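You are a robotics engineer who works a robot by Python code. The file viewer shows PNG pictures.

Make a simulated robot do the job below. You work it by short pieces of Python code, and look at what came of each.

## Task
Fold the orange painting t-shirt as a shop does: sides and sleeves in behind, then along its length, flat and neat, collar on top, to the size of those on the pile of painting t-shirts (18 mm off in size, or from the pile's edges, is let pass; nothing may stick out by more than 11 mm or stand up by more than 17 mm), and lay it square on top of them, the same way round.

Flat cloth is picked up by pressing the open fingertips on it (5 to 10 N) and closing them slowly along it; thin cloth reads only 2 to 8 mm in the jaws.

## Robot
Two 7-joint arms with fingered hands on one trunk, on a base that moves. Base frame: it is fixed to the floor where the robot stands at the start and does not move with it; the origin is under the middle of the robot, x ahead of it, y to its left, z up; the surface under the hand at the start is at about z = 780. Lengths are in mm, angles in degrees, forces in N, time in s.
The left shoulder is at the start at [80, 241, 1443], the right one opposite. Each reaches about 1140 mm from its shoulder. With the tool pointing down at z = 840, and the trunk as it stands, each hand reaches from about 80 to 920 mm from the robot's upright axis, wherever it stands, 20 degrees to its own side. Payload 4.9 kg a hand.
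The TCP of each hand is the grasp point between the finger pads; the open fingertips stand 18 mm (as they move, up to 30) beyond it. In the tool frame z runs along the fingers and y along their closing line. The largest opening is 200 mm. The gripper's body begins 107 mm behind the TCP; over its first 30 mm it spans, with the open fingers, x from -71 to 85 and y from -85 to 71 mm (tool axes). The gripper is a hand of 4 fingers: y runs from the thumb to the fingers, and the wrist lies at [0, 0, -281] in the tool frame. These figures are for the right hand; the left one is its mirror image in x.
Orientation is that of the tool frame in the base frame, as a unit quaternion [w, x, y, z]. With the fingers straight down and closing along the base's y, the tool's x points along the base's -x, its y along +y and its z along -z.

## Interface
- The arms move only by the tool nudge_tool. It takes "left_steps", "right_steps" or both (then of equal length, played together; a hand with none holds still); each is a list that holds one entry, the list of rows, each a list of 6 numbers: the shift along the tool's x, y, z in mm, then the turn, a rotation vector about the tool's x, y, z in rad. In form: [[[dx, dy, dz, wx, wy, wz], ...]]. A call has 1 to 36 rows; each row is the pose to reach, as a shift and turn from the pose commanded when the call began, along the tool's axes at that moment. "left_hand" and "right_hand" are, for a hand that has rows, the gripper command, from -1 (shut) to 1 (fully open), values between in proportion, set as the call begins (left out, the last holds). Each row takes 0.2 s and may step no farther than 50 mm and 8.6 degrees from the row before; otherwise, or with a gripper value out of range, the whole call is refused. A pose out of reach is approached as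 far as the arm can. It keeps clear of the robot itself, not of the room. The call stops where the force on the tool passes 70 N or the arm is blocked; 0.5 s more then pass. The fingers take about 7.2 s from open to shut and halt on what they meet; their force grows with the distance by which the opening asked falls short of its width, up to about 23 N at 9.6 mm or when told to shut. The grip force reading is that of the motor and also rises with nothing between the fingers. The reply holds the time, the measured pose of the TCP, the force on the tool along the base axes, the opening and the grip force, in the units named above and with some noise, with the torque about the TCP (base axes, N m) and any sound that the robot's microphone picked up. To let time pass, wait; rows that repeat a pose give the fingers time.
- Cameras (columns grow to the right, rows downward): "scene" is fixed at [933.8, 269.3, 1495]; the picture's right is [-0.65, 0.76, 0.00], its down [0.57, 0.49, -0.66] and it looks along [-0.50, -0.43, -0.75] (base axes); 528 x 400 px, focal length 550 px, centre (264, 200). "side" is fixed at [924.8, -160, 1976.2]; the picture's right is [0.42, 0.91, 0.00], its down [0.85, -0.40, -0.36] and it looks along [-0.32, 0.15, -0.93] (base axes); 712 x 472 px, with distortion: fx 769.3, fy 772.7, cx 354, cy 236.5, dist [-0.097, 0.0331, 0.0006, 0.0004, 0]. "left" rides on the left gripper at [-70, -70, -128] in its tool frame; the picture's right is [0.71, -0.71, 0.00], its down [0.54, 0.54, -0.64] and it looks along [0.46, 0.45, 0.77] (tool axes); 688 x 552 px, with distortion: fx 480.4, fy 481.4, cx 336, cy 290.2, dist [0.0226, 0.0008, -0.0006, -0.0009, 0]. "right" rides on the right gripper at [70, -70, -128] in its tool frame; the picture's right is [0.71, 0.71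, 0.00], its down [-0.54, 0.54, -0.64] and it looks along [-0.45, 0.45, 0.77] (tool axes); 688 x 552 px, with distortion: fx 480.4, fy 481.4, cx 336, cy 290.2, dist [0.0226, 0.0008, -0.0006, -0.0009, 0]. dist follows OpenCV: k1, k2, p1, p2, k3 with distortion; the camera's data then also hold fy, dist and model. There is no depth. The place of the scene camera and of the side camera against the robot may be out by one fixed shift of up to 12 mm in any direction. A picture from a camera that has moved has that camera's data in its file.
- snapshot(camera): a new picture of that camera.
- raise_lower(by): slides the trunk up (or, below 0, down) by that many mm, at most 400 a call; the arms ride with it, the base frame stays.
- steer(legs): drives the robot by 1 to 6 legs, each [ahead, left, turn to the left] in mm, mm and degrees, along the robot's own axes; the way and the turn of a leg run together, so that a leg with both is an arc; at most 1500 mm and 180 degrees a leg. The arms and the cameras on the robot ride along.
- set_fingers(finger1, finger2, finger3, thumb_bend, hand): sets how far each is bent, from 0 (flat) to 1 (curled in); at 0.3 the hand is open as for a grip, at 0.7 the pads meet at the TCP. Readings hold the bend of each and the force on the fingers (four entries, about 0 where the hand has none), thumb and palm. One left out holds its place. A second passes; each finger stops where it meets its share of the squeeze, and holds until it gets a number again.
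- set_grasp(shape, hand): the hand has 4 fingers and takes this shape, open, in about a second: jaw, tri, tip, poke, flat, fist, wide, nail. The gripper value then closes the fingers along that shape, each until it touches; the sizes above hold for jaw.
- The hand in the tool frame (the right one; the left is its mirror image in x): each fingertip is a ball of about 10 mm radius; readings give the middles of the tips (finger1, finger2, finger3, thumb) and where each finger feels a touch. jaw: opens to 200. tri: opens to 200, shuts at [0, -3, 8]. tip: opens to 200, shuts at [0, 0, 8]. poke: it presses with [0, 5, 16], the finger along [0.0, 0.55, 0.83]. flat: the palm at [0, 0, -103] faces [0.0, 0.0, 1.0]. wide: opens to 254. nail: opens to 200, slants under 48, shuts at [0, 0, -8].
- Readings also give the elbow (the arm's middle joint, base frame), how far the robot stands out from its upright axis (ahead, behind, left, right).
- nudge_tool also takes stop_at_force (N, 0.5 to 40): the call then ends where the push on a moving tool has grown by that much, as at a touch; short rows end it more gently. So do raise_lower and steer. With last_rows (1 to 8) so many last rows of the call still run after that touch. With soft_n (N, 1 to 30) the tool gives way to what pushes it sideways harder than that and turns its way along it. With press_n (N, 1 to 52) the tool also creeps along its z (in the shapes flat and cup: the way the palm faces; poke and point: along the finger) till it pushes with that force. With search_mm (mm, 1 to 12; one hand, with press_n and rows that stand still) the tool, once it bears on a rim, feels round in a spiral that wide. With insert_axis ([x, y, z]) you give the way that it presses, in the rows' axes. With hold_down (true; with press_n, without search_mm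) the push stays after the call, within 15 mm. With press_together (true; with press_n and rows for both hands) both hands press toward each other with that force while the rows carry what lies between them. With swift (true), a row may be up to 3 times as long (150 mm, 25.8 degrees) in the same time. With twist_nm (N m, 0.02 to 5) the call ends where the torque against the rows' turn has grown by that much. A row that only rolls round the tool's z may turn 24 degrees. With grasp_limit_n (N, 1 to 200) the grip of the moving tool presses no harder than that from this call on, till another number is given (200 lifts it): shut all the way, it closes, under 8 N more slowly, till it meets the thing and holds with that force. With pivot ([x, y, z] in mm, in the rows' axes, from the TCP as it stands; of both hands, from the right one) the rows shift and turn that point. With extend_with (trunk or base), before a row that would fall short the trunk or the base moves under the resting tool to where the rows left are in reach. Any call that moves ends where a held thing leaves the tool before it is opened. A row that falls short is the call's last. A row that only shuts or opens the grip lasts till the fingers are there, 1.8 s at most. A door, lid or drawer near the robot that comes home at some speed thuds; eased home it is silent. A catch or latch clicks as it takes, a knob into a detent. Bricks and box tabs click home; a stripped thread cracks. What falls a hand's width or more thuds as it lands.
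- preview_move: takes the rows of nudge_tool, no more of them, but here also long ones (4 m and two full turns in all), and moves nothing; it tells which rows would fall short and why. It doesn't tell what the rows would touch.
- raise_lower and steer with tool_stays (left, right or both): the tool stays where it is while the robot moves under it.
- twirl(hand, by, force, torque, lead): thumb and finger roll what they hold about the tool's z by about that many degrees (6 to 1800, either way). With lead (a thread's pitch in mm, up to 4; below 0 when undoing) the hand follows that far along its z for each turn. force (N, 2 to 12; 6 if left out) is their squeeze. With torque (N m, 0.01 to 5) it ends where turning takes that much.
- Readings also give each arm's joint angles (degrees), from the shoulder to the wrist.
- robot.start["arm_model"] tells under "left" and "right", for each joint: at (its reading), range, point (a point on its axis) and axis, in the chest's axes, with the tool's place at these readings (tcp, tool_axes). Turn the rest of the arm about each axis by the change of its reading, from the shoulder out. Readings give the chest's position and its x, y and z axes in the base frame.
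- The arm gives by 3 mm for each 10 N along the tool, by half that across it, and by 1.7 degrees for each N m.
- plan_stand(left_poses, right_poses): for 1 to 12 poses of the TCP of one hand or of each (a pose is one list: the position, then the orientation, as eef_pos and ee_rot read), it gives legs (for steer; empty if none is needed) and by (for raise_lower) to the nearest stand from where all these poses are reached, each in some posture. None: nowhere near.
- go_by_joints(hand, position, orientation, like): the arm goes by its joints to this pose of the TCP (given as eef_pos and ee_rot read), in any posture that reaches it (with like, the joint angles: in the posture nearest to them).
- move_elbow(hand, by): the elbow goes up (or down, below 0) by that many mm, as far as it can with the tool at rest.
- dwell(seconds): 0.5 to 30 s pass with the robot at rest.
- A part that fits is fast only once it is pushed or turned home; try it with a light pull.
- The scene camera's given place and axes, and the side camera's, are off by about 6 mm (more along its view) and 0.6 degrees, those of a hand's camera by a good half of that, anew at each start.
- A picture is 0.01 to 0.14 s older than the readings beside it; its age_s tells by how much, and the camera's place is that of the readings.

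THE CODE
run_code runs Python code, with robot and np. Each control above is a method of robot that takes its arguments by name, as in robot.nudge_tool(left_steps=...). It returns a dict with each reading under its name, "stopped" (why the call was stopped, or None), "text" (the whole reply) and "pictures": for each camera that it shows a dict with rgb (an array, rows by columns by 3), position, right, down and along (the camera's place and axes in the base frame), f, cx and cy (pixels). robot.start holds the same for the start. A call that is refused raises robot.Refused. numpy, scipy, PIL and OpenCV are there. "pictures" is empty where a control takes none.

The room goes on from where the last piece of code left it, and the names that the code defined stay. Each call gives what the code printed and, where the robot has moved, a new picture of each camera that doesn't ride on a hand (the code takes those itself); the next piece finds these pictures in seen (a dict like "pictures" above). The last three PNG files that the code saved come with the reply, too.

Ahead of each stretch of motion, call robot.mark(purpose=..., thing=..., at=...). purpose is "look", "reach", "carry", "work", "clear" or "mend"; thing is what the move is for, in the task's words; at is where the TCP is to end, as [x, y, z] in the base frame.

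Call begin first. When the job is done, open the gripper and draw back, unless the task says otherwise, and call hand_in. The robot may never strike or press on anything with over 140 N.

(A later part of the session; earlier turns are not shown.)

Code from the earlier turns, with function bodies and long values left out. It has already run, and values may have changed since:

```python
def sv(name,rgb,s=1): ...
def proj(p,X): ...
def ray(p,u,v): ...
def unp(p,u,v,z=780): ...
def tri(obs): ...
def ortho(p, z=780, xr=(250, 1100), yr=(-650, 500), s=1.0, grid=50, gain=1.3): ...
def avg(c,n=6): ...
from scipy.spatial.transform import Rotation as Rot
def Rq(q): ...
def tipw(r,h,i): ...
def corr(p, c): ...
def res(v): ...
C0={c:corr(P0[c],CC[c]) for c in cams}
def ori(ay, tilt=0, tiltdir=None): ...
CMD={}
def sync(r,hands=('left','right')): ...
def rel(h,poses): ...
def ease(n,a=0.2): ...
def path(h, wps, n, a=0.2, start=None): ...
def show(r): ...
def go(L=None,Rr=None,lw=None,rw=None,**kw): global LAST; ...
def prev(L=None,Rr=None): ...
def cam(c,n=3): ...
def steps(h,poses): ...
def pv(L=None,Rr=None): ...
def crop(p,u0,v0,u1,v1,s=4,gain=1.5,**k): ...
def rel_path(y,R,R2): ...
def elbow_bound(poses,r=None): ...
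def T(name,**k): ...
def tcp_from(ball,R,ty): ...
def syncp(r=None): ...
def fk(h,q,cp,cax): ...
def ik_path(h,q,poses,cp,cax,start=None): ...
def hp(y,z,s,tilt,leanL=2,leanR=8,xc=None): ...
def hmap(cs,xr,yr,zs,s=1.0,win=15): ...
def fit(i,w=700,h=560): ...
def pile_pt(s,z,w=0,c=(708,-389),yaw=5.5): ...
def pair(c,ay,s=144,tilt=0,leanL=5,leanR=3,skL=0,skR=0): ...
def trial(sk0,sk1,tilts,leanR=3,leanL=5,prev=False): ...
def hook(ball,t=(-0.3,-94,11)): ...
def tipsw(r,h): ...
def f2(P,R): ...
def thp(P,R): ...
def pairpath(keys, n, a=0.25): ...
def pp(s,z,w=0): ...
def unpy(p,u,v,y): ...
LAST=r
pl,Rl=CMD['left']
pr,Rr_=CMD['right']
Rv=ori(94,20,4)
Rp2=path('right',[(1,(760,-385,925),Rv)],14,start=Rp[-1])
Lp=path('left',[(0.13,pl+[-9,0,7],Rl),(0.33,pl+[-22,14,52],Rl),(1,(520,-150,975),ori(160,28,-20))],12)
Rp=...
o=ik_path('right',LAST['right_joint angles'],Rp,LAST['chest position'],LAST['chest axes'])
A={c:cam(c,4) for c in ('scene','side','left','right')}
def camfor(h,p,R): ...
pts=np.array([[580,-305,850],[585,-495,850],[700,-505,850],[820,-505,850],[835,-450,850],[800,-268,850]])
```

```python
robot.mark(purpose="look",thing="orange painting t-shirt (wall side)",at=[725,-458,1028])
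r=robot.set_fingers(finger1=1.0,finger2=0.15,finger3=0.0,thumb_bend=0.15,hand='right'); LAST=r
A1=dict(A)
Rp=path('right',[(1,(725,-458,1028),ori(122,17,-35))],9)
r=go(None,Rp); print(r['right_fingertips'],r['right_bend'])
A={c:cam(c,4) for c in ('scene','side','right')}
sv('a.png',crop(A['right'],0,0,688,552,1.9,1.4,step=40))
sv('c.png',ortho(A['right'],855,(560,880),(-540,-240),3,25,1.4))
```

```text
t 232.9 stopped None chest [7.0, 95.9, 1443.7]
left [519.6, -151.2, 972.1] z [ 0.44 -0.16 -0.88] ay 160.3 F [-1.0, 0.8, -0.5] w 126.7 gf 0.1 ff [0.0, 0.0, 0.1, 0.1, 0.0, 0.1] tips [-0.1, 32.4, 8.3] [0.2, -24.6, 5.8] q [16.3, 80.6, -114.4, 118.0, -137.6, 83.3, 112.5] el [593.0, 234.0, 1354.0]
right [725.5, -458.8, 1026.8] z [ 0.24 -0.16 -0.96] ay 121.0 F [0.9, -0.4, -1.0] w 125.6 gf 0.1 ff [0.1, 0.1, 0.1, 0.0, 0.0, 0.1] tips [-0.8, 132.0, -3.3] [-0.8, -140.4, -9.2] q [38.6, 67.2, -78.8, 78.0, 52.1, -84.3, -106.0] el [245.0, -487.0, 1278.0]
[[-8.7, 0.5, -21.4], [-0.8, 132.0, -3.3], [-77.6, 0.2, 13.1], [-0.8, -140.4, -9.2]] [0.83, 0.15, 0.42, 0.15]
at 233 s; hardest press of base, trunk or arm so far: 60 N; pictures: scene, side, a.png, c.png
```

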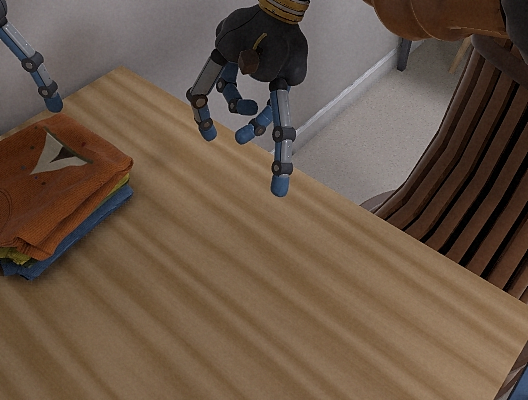

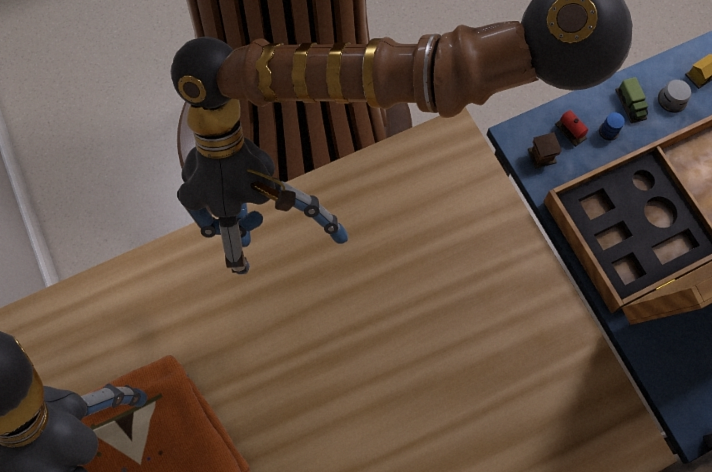

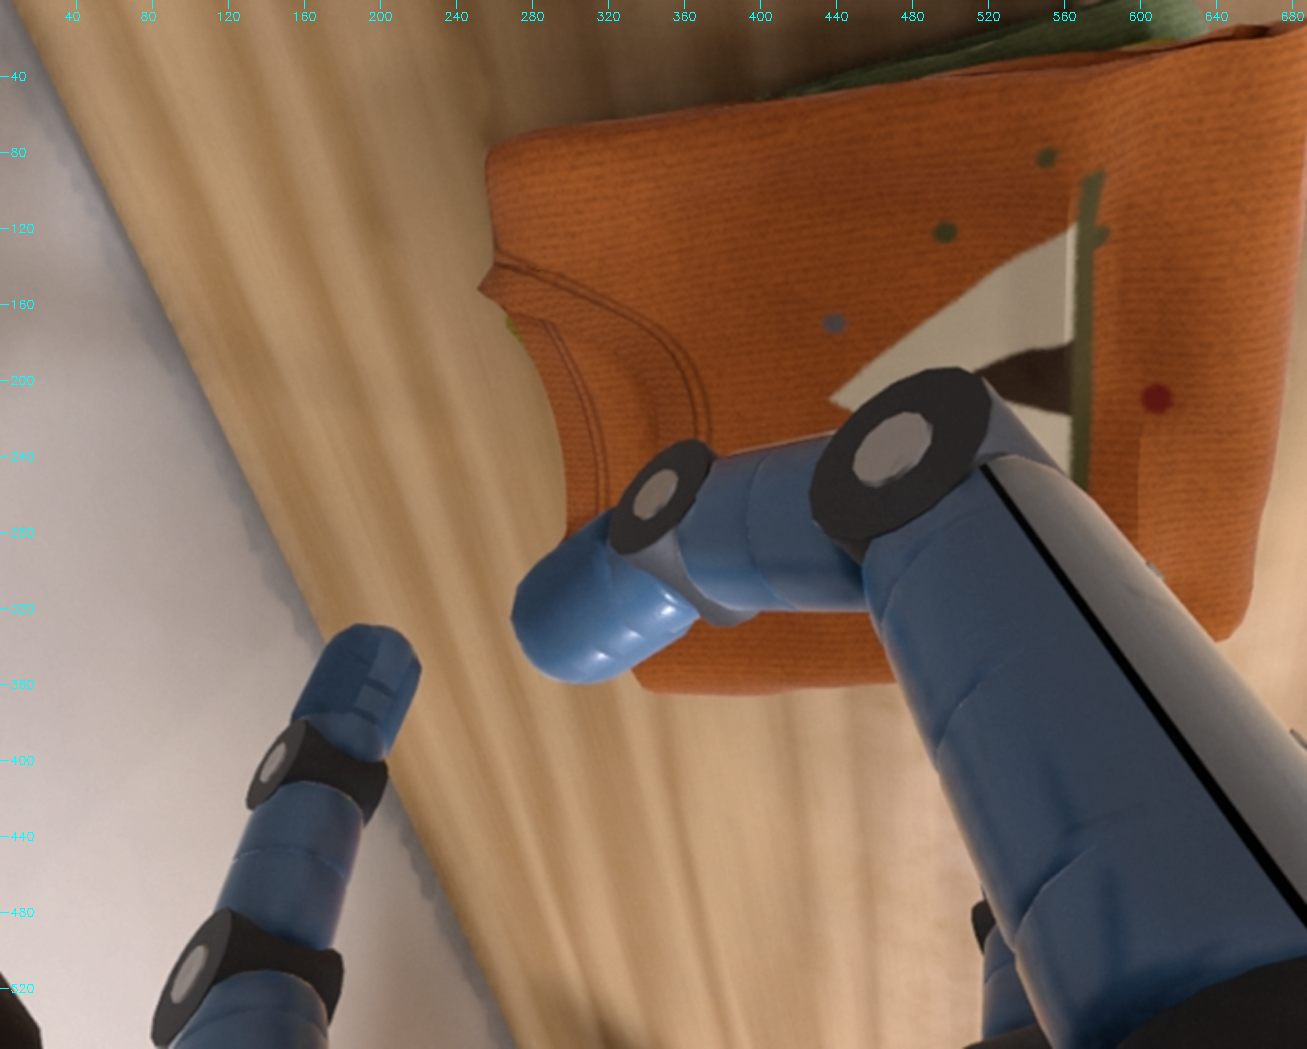

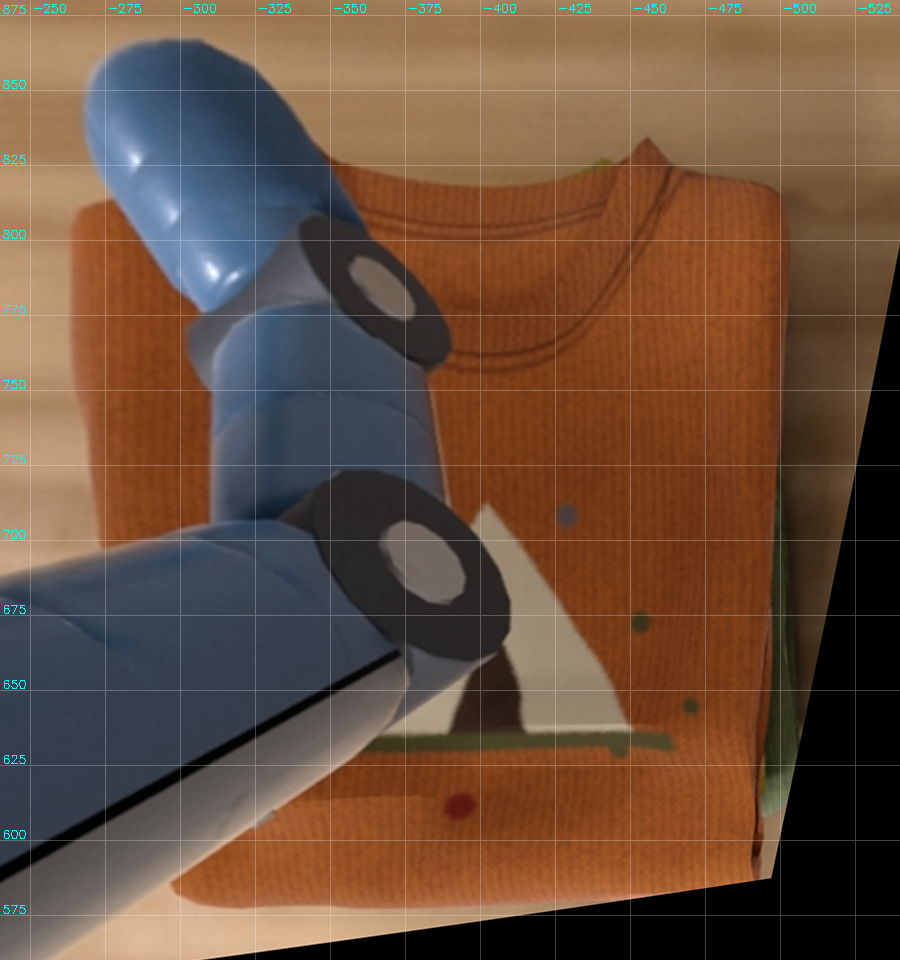

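```python
robot.mark(purpose="work",thing="orange painting t-shirt (square its sides)",at=[777,-355,853])
Rs=Rot.from_rotvec([0,-np.radians(12),0]).as_matrix()@ori(93.5,5.5,93.5)
TH=np.array([-0.8,-140.4,-9.2]); F2=np.array([-0.8,132,-3.3])
def st(b): return (np.asarray(b,float)-Rs@TH,Rs)
p=st((786,-520,848.5))[0]
for nm,t in (('f2 open',F2),('f2 90',(0,90,11)),('f2 50',(0,50,12)),('knuckle',(48,0,-45))): print(nm,np.round(p+Rs@np.array(t),1), np.round(st((784,-484,848.5))[0]+Rs@np.array(t),1))
Rp=path('right',[(0.6,*st((780,-523,915))),(1,*st((786,-520,848.5)))],16)
print(steps('right',Rp),elbow_bound(Rp),pv(None,Rp+[st((784,-484,848.5))]))
r=go(None,Rp); print(r['right_fingertips'],tipsw(r,'right'))
A={c:cam(c,4) for c in ('scene','side','right')}
sv('a.png',crop(A['right'],0,0,688,552,1.5,1.4,step=40))
sv('b.png',crop(A['scene'],0,90,160,300,5,1.5,step=20))
```

```text
f2 open [ 765.6 -248.8  864.8] [ 763.6 -212.8  864.8]
f2 90 [ 771.  -289.2  847.3] [ 769.  -253.2  847.3]
f2 50 [ 774.4 -328.9  843.1] [ 772.4 -292.9  843.1]
knuckle [ 720.  -386.9  884.7] [ 718.  -350.9  884.7]
(19.6, 4.0) -508 every row is in reach
t 237.0 stopped None chest [7.5, 96.4, 1444.3]
left [519.9, -150.8, 972.1] z [ 0.44 -0.16 -0.88] ay 160.3 F [-0.9, 0.9, -0.4] w 126.7 gf 0.0 ff [0.0, 0.1, 0.0, 0.1, 0.0, 0.0] tips [-0.1, 32.4, 8.3] [0.2, -24.6, 5.8] q [16.3, 80.5, -114.5, 117.9, -137.7, 83.2, 112.5] el [593.0, 234.0, 1354.0]
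right [775.3, -381.0, 849.4] z [ 0.2   0.1  -0.97] ay 94.7 F [1.2, -1.2, 1.3] w 132.3 gf 0.0 ff [0.1, 0.0, 0.1, 0.0, 0.0, 0.0] tips [-0.8, 132.0, -3.3] [-0.3, -136.4, -7.8] q [21.1, 57.7, -68.4, 45.0, 58.4, -69.1, -94.9] el [310.0, -378.0, 1218.0]
[[-24.7, 0.2, -57.4], [-0.8, 132.0, -3.3], [-139.4, 0.6, -9.9], [-0.3, -136.4, -7.8]] [[ 788.  -384.9  910.5]
 [ 764.7 -250.2  863.9]
 [ 909.4 -372.7  887.8]
 [ 785.1 -517.2  845.6]]
at 237 s; hardest press of base, trunk or arm so far: 60 N; pictures: scene, side, a.png, b.png
```

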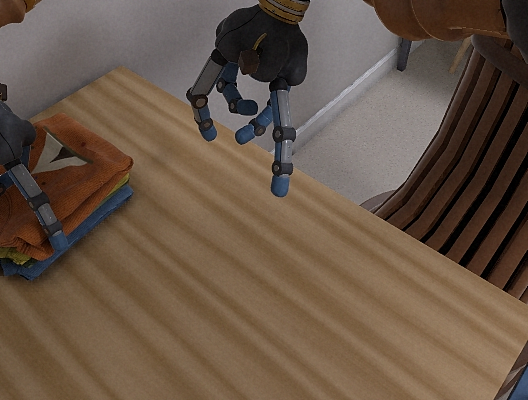

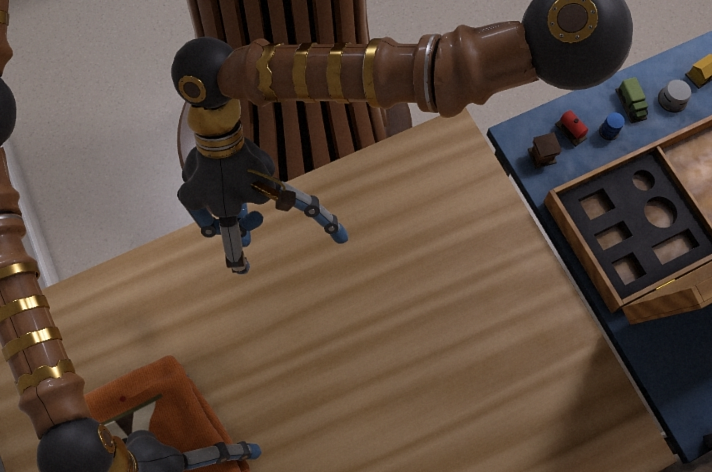

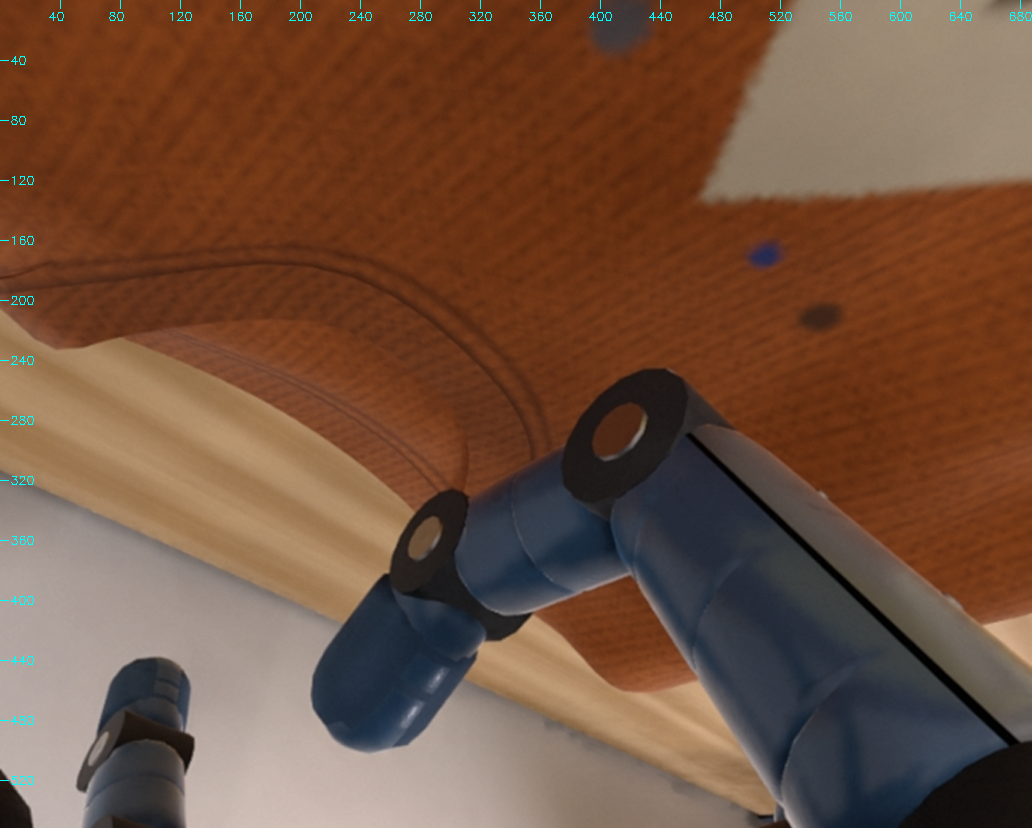

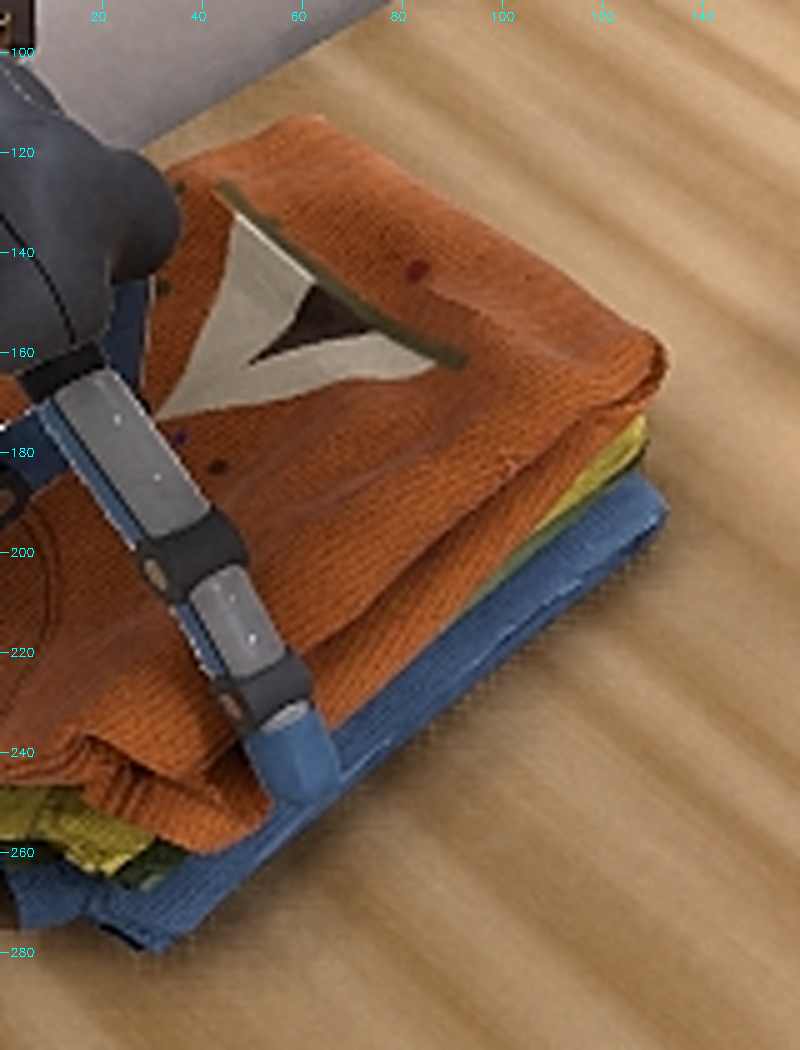

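```python
p0=CMD['right'][0].copy()
Rp=path('right',[(0.3,p0+[-0.5,10,1.5],Rs),(1,p0+[-2,33,4],Rs)],9)
r=go(None,Rp); print(r['right_fingertips'],tipsw(r,'right'))
A2=dict(A)
A={c:cam(c,4) for c in ('scene','side','right')}
sv('a.png',crop(A['right'],0,0,688,552,1.5,1.4,step=40))
sv('b.png',crop(A['scene'],0,90,160,300,5,1.5,step=20))
sv('c.png',np.hstack([ortho(X['right'],855,(660,860),(-500,-300),3,25,1.4) for X in (A2,A)]))
```

```text
t 239.3 stopped None chest [7.2, 96.6, 1444.3]
left [519.9, -150.7, 972.0] z [ 0.44 -0.16 -0.88] ay 160.3 F [-0.9, 0.9, -0.4] w 126.7 gf 0.1 ff [0.0, 0.0, 0.1, 0.0, 0.0, 0.0] tips [-0.1, 32.4, 8.3] [0.2, -24.6, 5.8] q [16.3, 80.5, -114.5, 117.9, -137.7, 83.2, 112.5] el [593.0, 234.0, 1354.0]
right [773.1, -347.8, 853.7] z [ 0.2   0.09 -0.98] ay 94.6 F [0.8, -2.6, 1.1] w 134.8 gf 0.0 ff [0.0, 0.1, 0.0, 0.0, 0.0, 0.0] tips [-0.8, 132.0, -3.3] [-0.5, -138.7, -6.6] q [21.5, 56.4, -69.2, 50.5, 56.1, -70.7, -90.0] el [304.0, -376.0, 1209.0]
[[-24.7, 0.2, -57.4], [-0.8, 132.0, -3.3], [-139.4, 0.6, -9.9], [-0.5, -138.7, -6.6]] [[ 785.9 -351.4  914.8]
 [ 762.6 -216.9  867.4]
 [ 907.3 -339.4  891.8]
 [ 783.4 -486.2  849.4]]
at 239 s; hardest press of base, trunk or arm so far: 60 N; pictures: scene, side, a.png, b.png, c.png
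```

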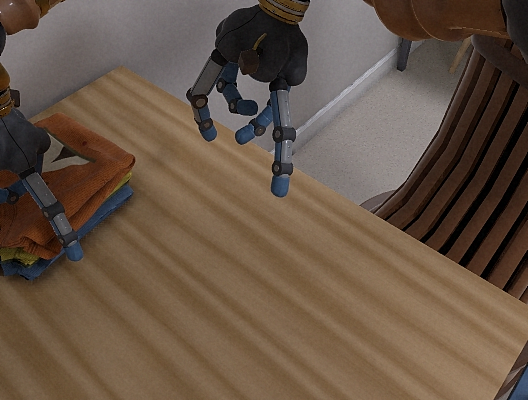

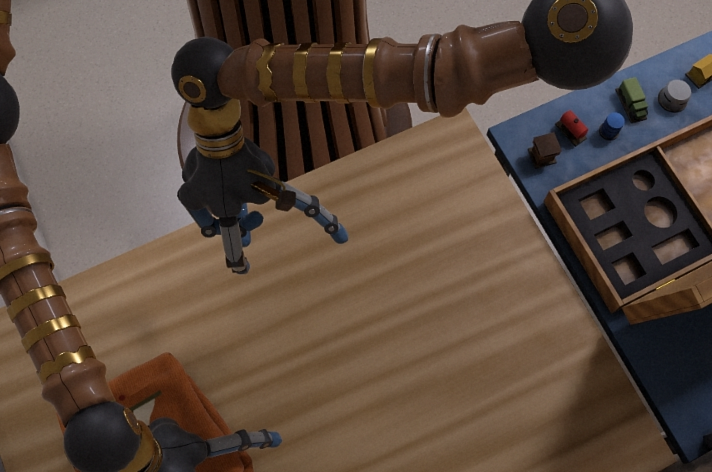

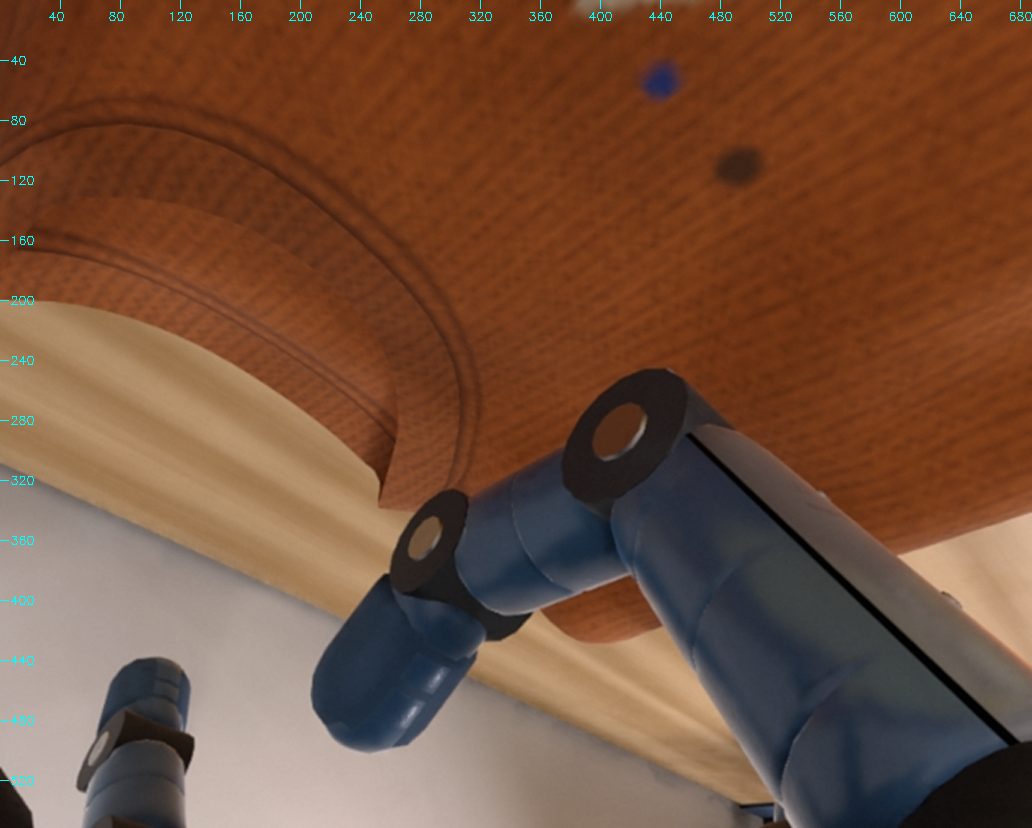

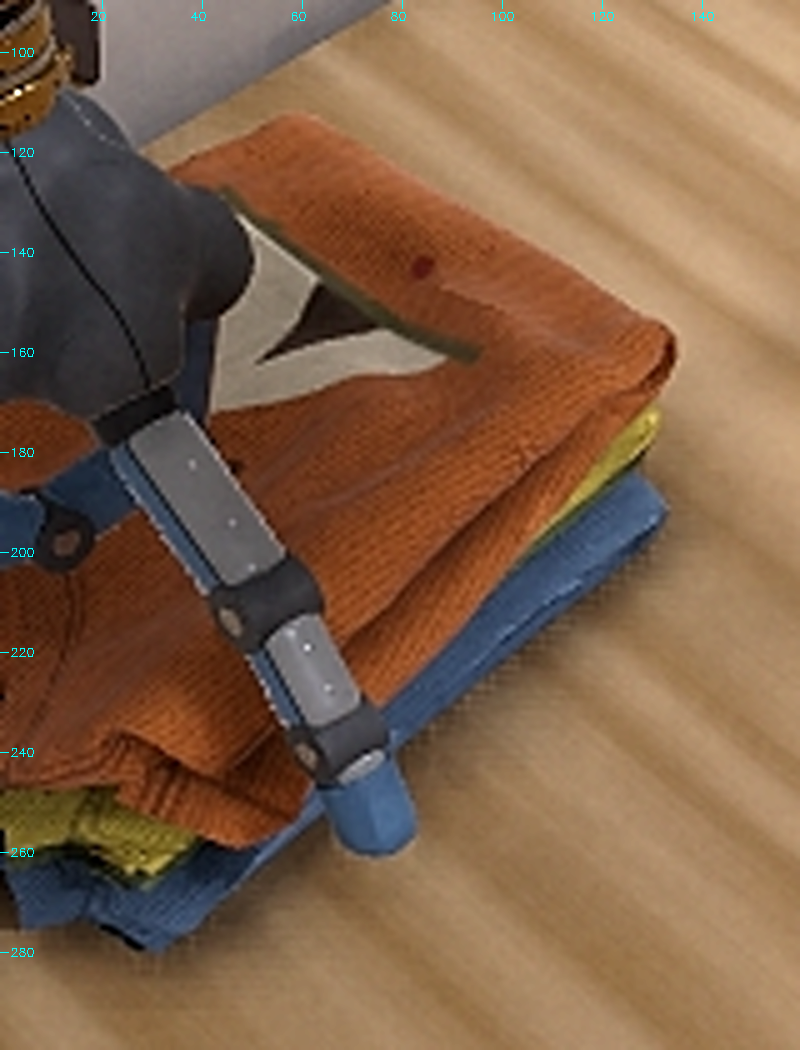

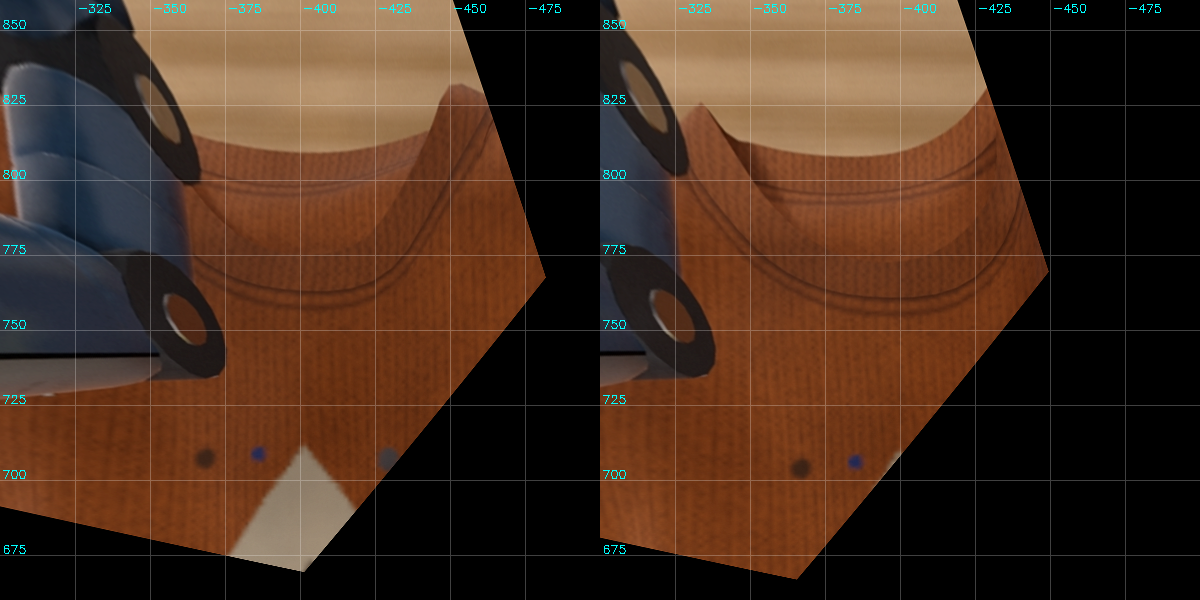

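```python
A['scene']=cam('scene',8)
sv('a.png',np.hstack([ortho(X['scene'],835,(560,860),(-400,-220),3.2,25,1.5) for X in (C0,A2,A)]))
```

```text
at 239 s; hardest press of base, trunk or arm so far: 60 N; pictures: a.png
```

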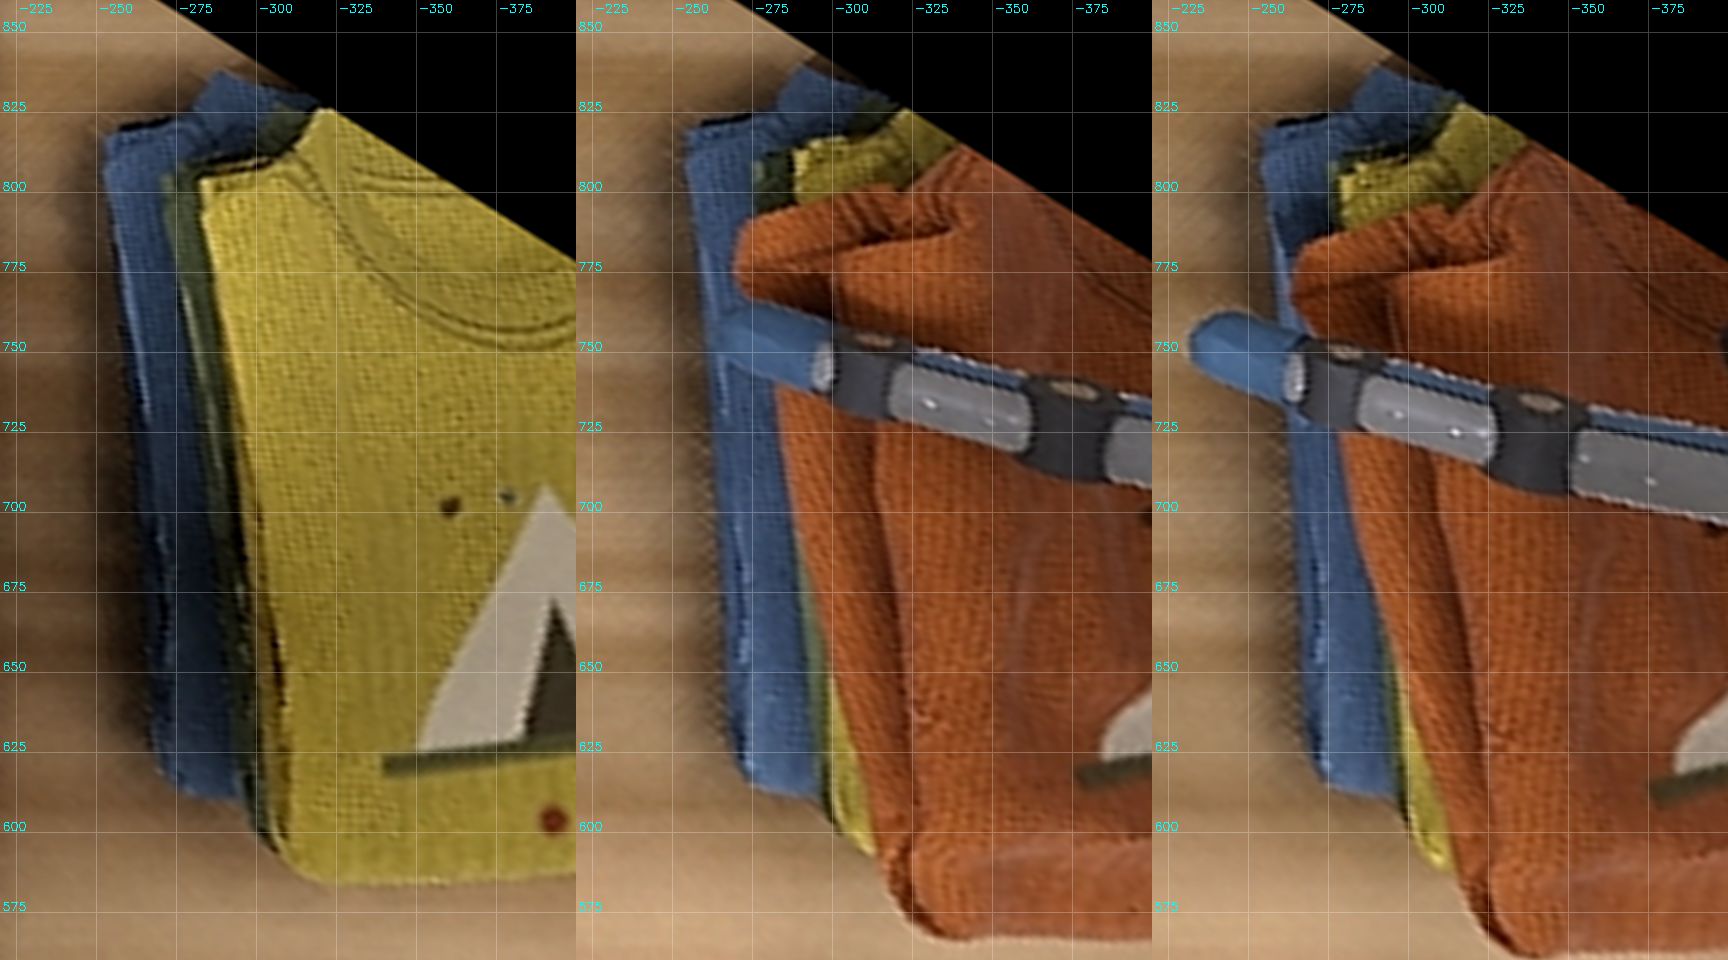

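```python
TH=np.array([-0.5,-138.7,-6.6]); thumb=tipsw(LAST,'right')[3]
Rs2=Rot.from_rotvec([0,-np.radians(12),0]).as_matrix()@ori(93.5,7.8,93.5)
p=np.array([783.5,-486,850.5])-Rs2@TH
for t in ((0,95,11),(0,75,13),(0,50,12)): print(np.round(p+Rs2@np.array(t),1))
r=go(None,path('right',[(1,p,Rs2)],2))
r=robot.set_fingers(finger2=0.38,hand='right'); LAST=r; print(r['right_fingertips'],tipsw(r,'right')[1])
A={c:cam(c,4) for c in ('scene',)}
sv('a.png',crop(A['scene'],0,150,130,300,6,1.5,step=20))
```

```text
[ 766.1 -252.5  861.4]
[ 768.2 -272.   857. ]
[ 770.2 -296.9  855. ]
t 240.3 stopped None chest [7.3, 96.2, 1444.3]
left [519.8, -150.9, 972.1] z [ 0.44 -0.16 -0.88] ay 160.3 F [-0.8, 0.8, -0.3] w 126.7 gf 0.0 ff [0.0, 0.1, 0.0, 0.1, 0.0, 0.0] tips [-0.1, 32.4, 8.3] [0.2, -24.6, 5.8] q [16.3, 80.5, -114.5, 117.9, -137.7, 83.2, 112.5] el [593.0, 234.0, 1354.0]
right [771.5, -348.7, 859.7] z [ 0.2   0.14 -0.97] ay 95.3 F [0.0, -2.4, -0.8] w 132.7 gf 0.0 ff [0.0, 0.1, 0.0, 0.0, 0.0, 0.0] tips [-0.8, 132.0, -3.3] [-0.1, -135.6, -6.0] q [22.2, 56.3, -68.0, 50.5, 58.2, -71.3, -92.1] el [301.0, -381.0, 1209.0]
[[-24.7, 0.2, -57.4], [0.5, 101.0, 8.5], [-139.4, 0.6, -9.9], [-0.6, -137.1, -6.9]] [ 763.5 -247.7  863.7]
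at 242 s; hardest press of base, trunk or arm so far: 60 N; pictures: scene, side, a.png
```

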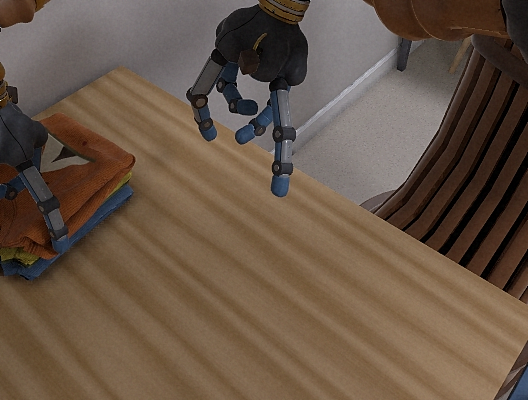

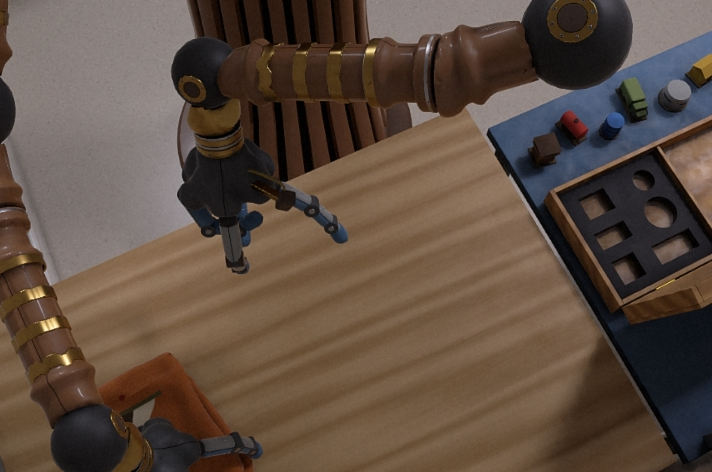

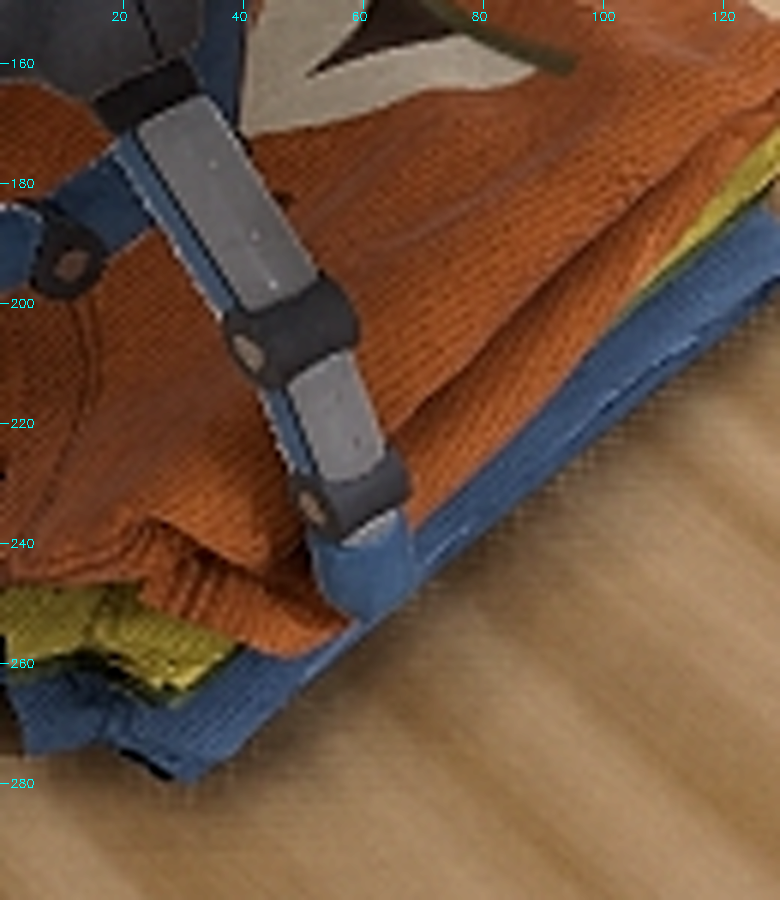

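```python
Rs2=Rot.from_rotvec([0,-np.radians(12),0]).as_matrix()@ori(93.5,6.4,93.5)
p=np.array([783.5,-485,850.5])-Rs2@TH
r=go(None,[(p,Rs2)]); print(r['right_fingertips'],tipsw(r,'right')[1])
r=robot.set_fingers(finger2=0.55,hand='right'); LAST=r; show(r); print(r['right_fingertips'],tipsw(r,'right')[1])
A={c:cam(c,4) for c in ('scene','side','right')}
sv('a.png',crop(A['scene'],0,100,150,300,5.5,1.5,step=20))
sv('b.png',crop(A['right'],0,0,688,552,1.5,1.4,step=40))
```

```text
t 242.4 stopped None chest [7.5, 96.7, 1444.3]
left [520.0, -150.6, 972.1] z [ 0.44 -0.16 -0.88] ay 160.3 F [-0.9, 1.0, -0.4] w 126.7 gf 0.1 ff [0.0, 0.0, 0.0, 0.1, 0.0, 0.0] tips [-0.1, 32.4, 8.3] [0.2, -24.6, 5.8] q [16.3, 80.5, -114.5, 117.9, -137.7, 83.2, 112.5] el [593.0, 234.0, 1354.0]
right [772.4, -347.7, 857.2] z [ 0.2   0.11 -0.97] ay 94.6 F [0.2, -2.0, 0.5] w 134.8 gf 0.1 ff [0.0, 0.0, 0.0, 0.0, 0.0, 0.0] tips [-0.2, 89.4, 7.5] [0.3, -138.9, -6.9] q [21.8, 56.3, -68.5, 50.7, 56.9, -71.2, -90.6] el [303.0, -378.0, 1209.0]
[[-24.7, 0.2, -57.4], [-0.2, 89.4, 7.5], [-139.4, 0.6, -9.9], [0.3, -138.9, -6.9]] [ 766.9 -258.2  858.7]
t 243.8 stopped None chest [7.0, 97.0, 1444.4]
left [519.8, -150.4, 972.2] z [ 0.44 -0.16 -0.88] ay 160.3 F [-0.8, 0.8, -0.3] w 126.7 gf 0.1 ff [0.0, 0.0, 0.0, 0.0, 0.0, 0.0] tips [-0.1, 32.4, 8.3] [0.2, -24.6, 5.8] q [16.3, 80.5, -114.5, 117.9, -137.7, 83.2, 112.5] el [593.0, 234.0, 1354.0]
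right [772.5, -346.3, 858.3] z [ 0.2   0.12 -0.97] ay 94.7 F [0.4, 0.4, 4.4] w 135.4 gf 0.1 ff [0.0, 0.0, 0.1, 0.0, 0.1, 0.2] tips [-0.6, 57.2, 9.6] [-0.7, -139.8, -8.7] q [21.7, 56.3, -68.4, 50.6, 57.2, -71.2, -90.8] el [303.0, -378.0, 1209.0]
[[-24.7, 0.2, -57.4], [-0.6, 57.2, 9.6], [-139.4, 0.6, -9.9], [-0.7, -139.8, -8.7]] [ 770.4 -288.4  855. ]
at 244 s; hardest press of base, trunk or arm so far: 60 N; pictures: scene, side, a.png, b.png
```

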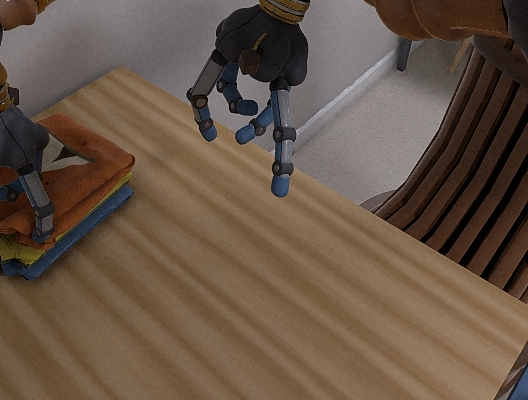

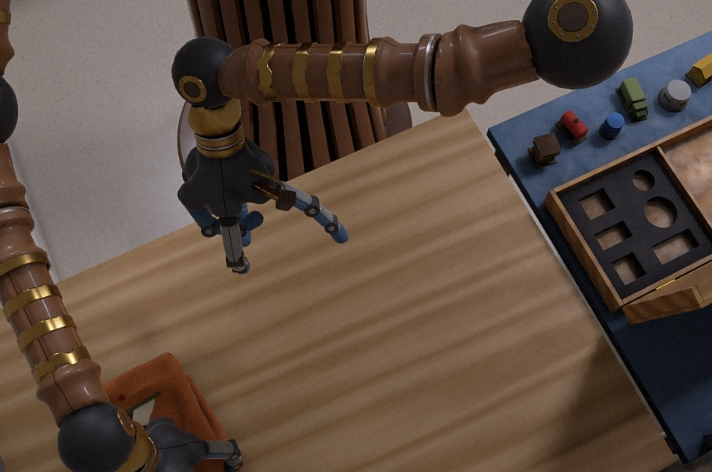

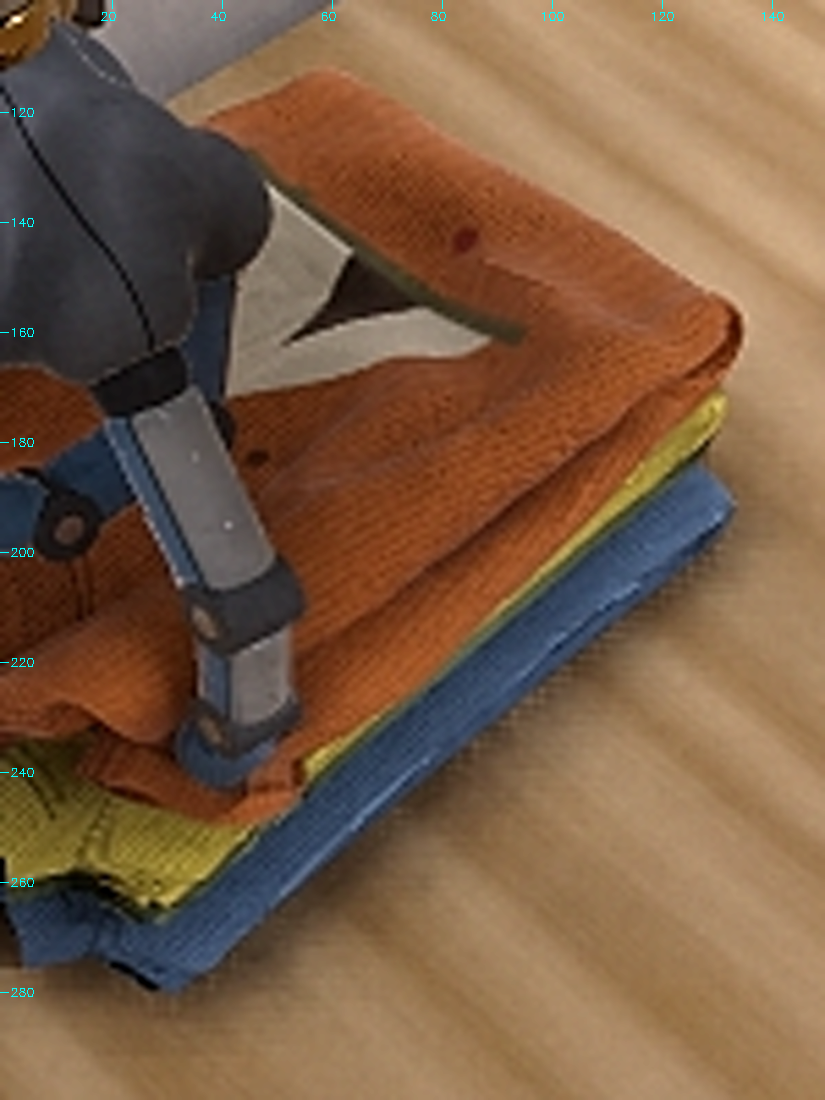

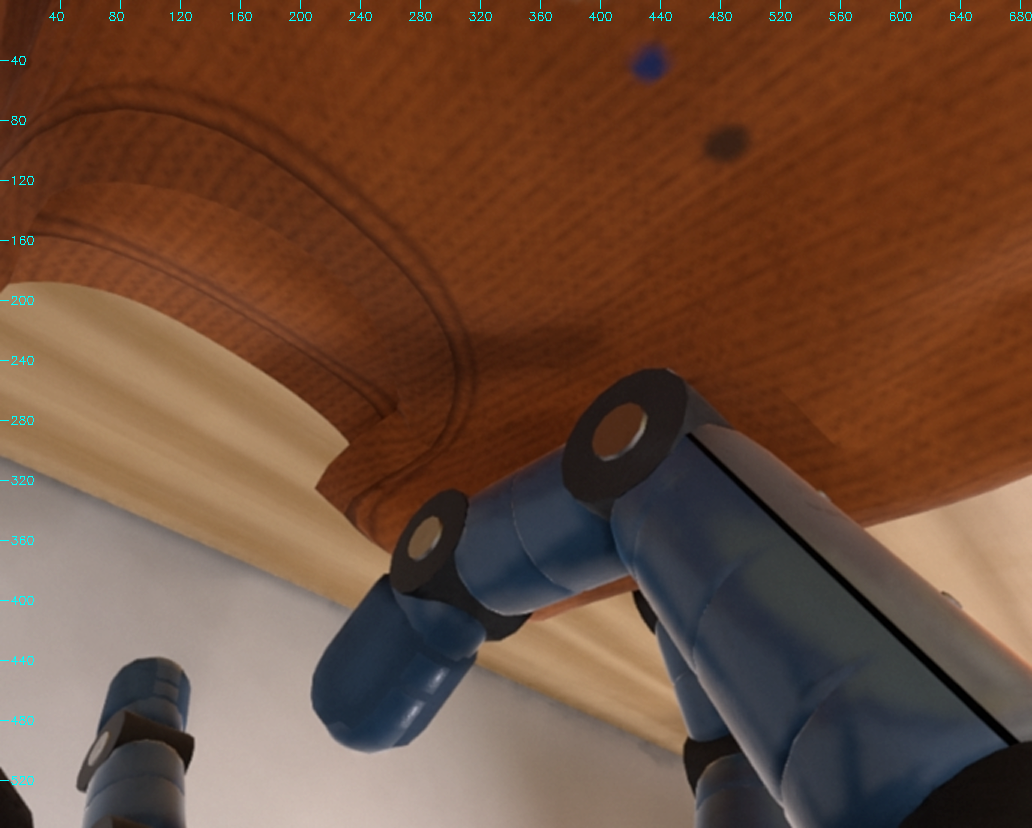

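```python
Rs3=Rot.from_rotvec([0,-np.radians(12),0]).as_matrix()@ori(93.5,9.0,93.5)
p=np.array([783.5,-485,852.5])-Rs3@TH
r=go(None,path('right',[(1,p,Rs3)],4)); print(r['right_fingertips'],tipsw(r,'right')[1])
s1=crop(cam('scene',4),0,130,150,300,5,1.5,step=20)
r=robot.set_fingers(finger2=0.33,hand='right'); LAST=r; print(r['right_fingertips'],tipsw(r,'right')[1])
A={c:cam(c,4) for c in ('scene','side','right')}
sv('a.png',np.hstack([s1,crop(A['scene'],0,130,150,300,5,1.5,step=20)]))
sv('b.png',crop(A['right'],0,0,688,552,1.5,1.4,step=40))
```

```text
t 245.4 stopped None chest [7.5, 96.3, 1444.4]
left [519.9, -150.9, 972.1] z [ 0.44 -0.16 -0.88] ay 160.3 F [-1.1, 0.6, -0.3] w 126.7 gf 0.0 ff [0.0, 0.0, 0.0, 0.0, 0.0, 0.0] tips [-0.1, 32.4, 8.3] [0.2, -24.6, 5.8] q [16.3, 80.5, -114.5, 117.9, -137.7, 83.2, 112.5] el [593.0, 234.0, 1354.0]
right [771.3, -347.9, 864.8] z [ 0.2   0.16 -0.97] ay 95.1 F [-0.8, -0.5, -0.7] w 136.5 gf 0.0 ff [0.1, 0.0, 0.0, 0.0, 0.0, 0.0] tips [-0.1, 48.0, 7.9] [0.2, -141.4, -9.1] q [22.6, 57.0, -68.8, 50.5, 60.5, -71.3, -92.3] el [302.0, -385.0, 1213.0]
[[-24.7, 0.2, -57.4], [-0.1, 48.0, 7.9], [-139.4, 0.6, -9.9], [0.2, -141.4, -9.1]] [ 768.8 -299.3  864.2]
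[[-24.7, 0.2, -57.4], [-0.7, 95.9, 9.3], [-139.4, 0.6, -9.9], [0.3, -140.3, -9.3]] [ 765.3 -251.8  869.6]
at 247 s; hardest press of base, trunk or arm so far: 60 N; pictures: scene, side, a.png, b.png
```

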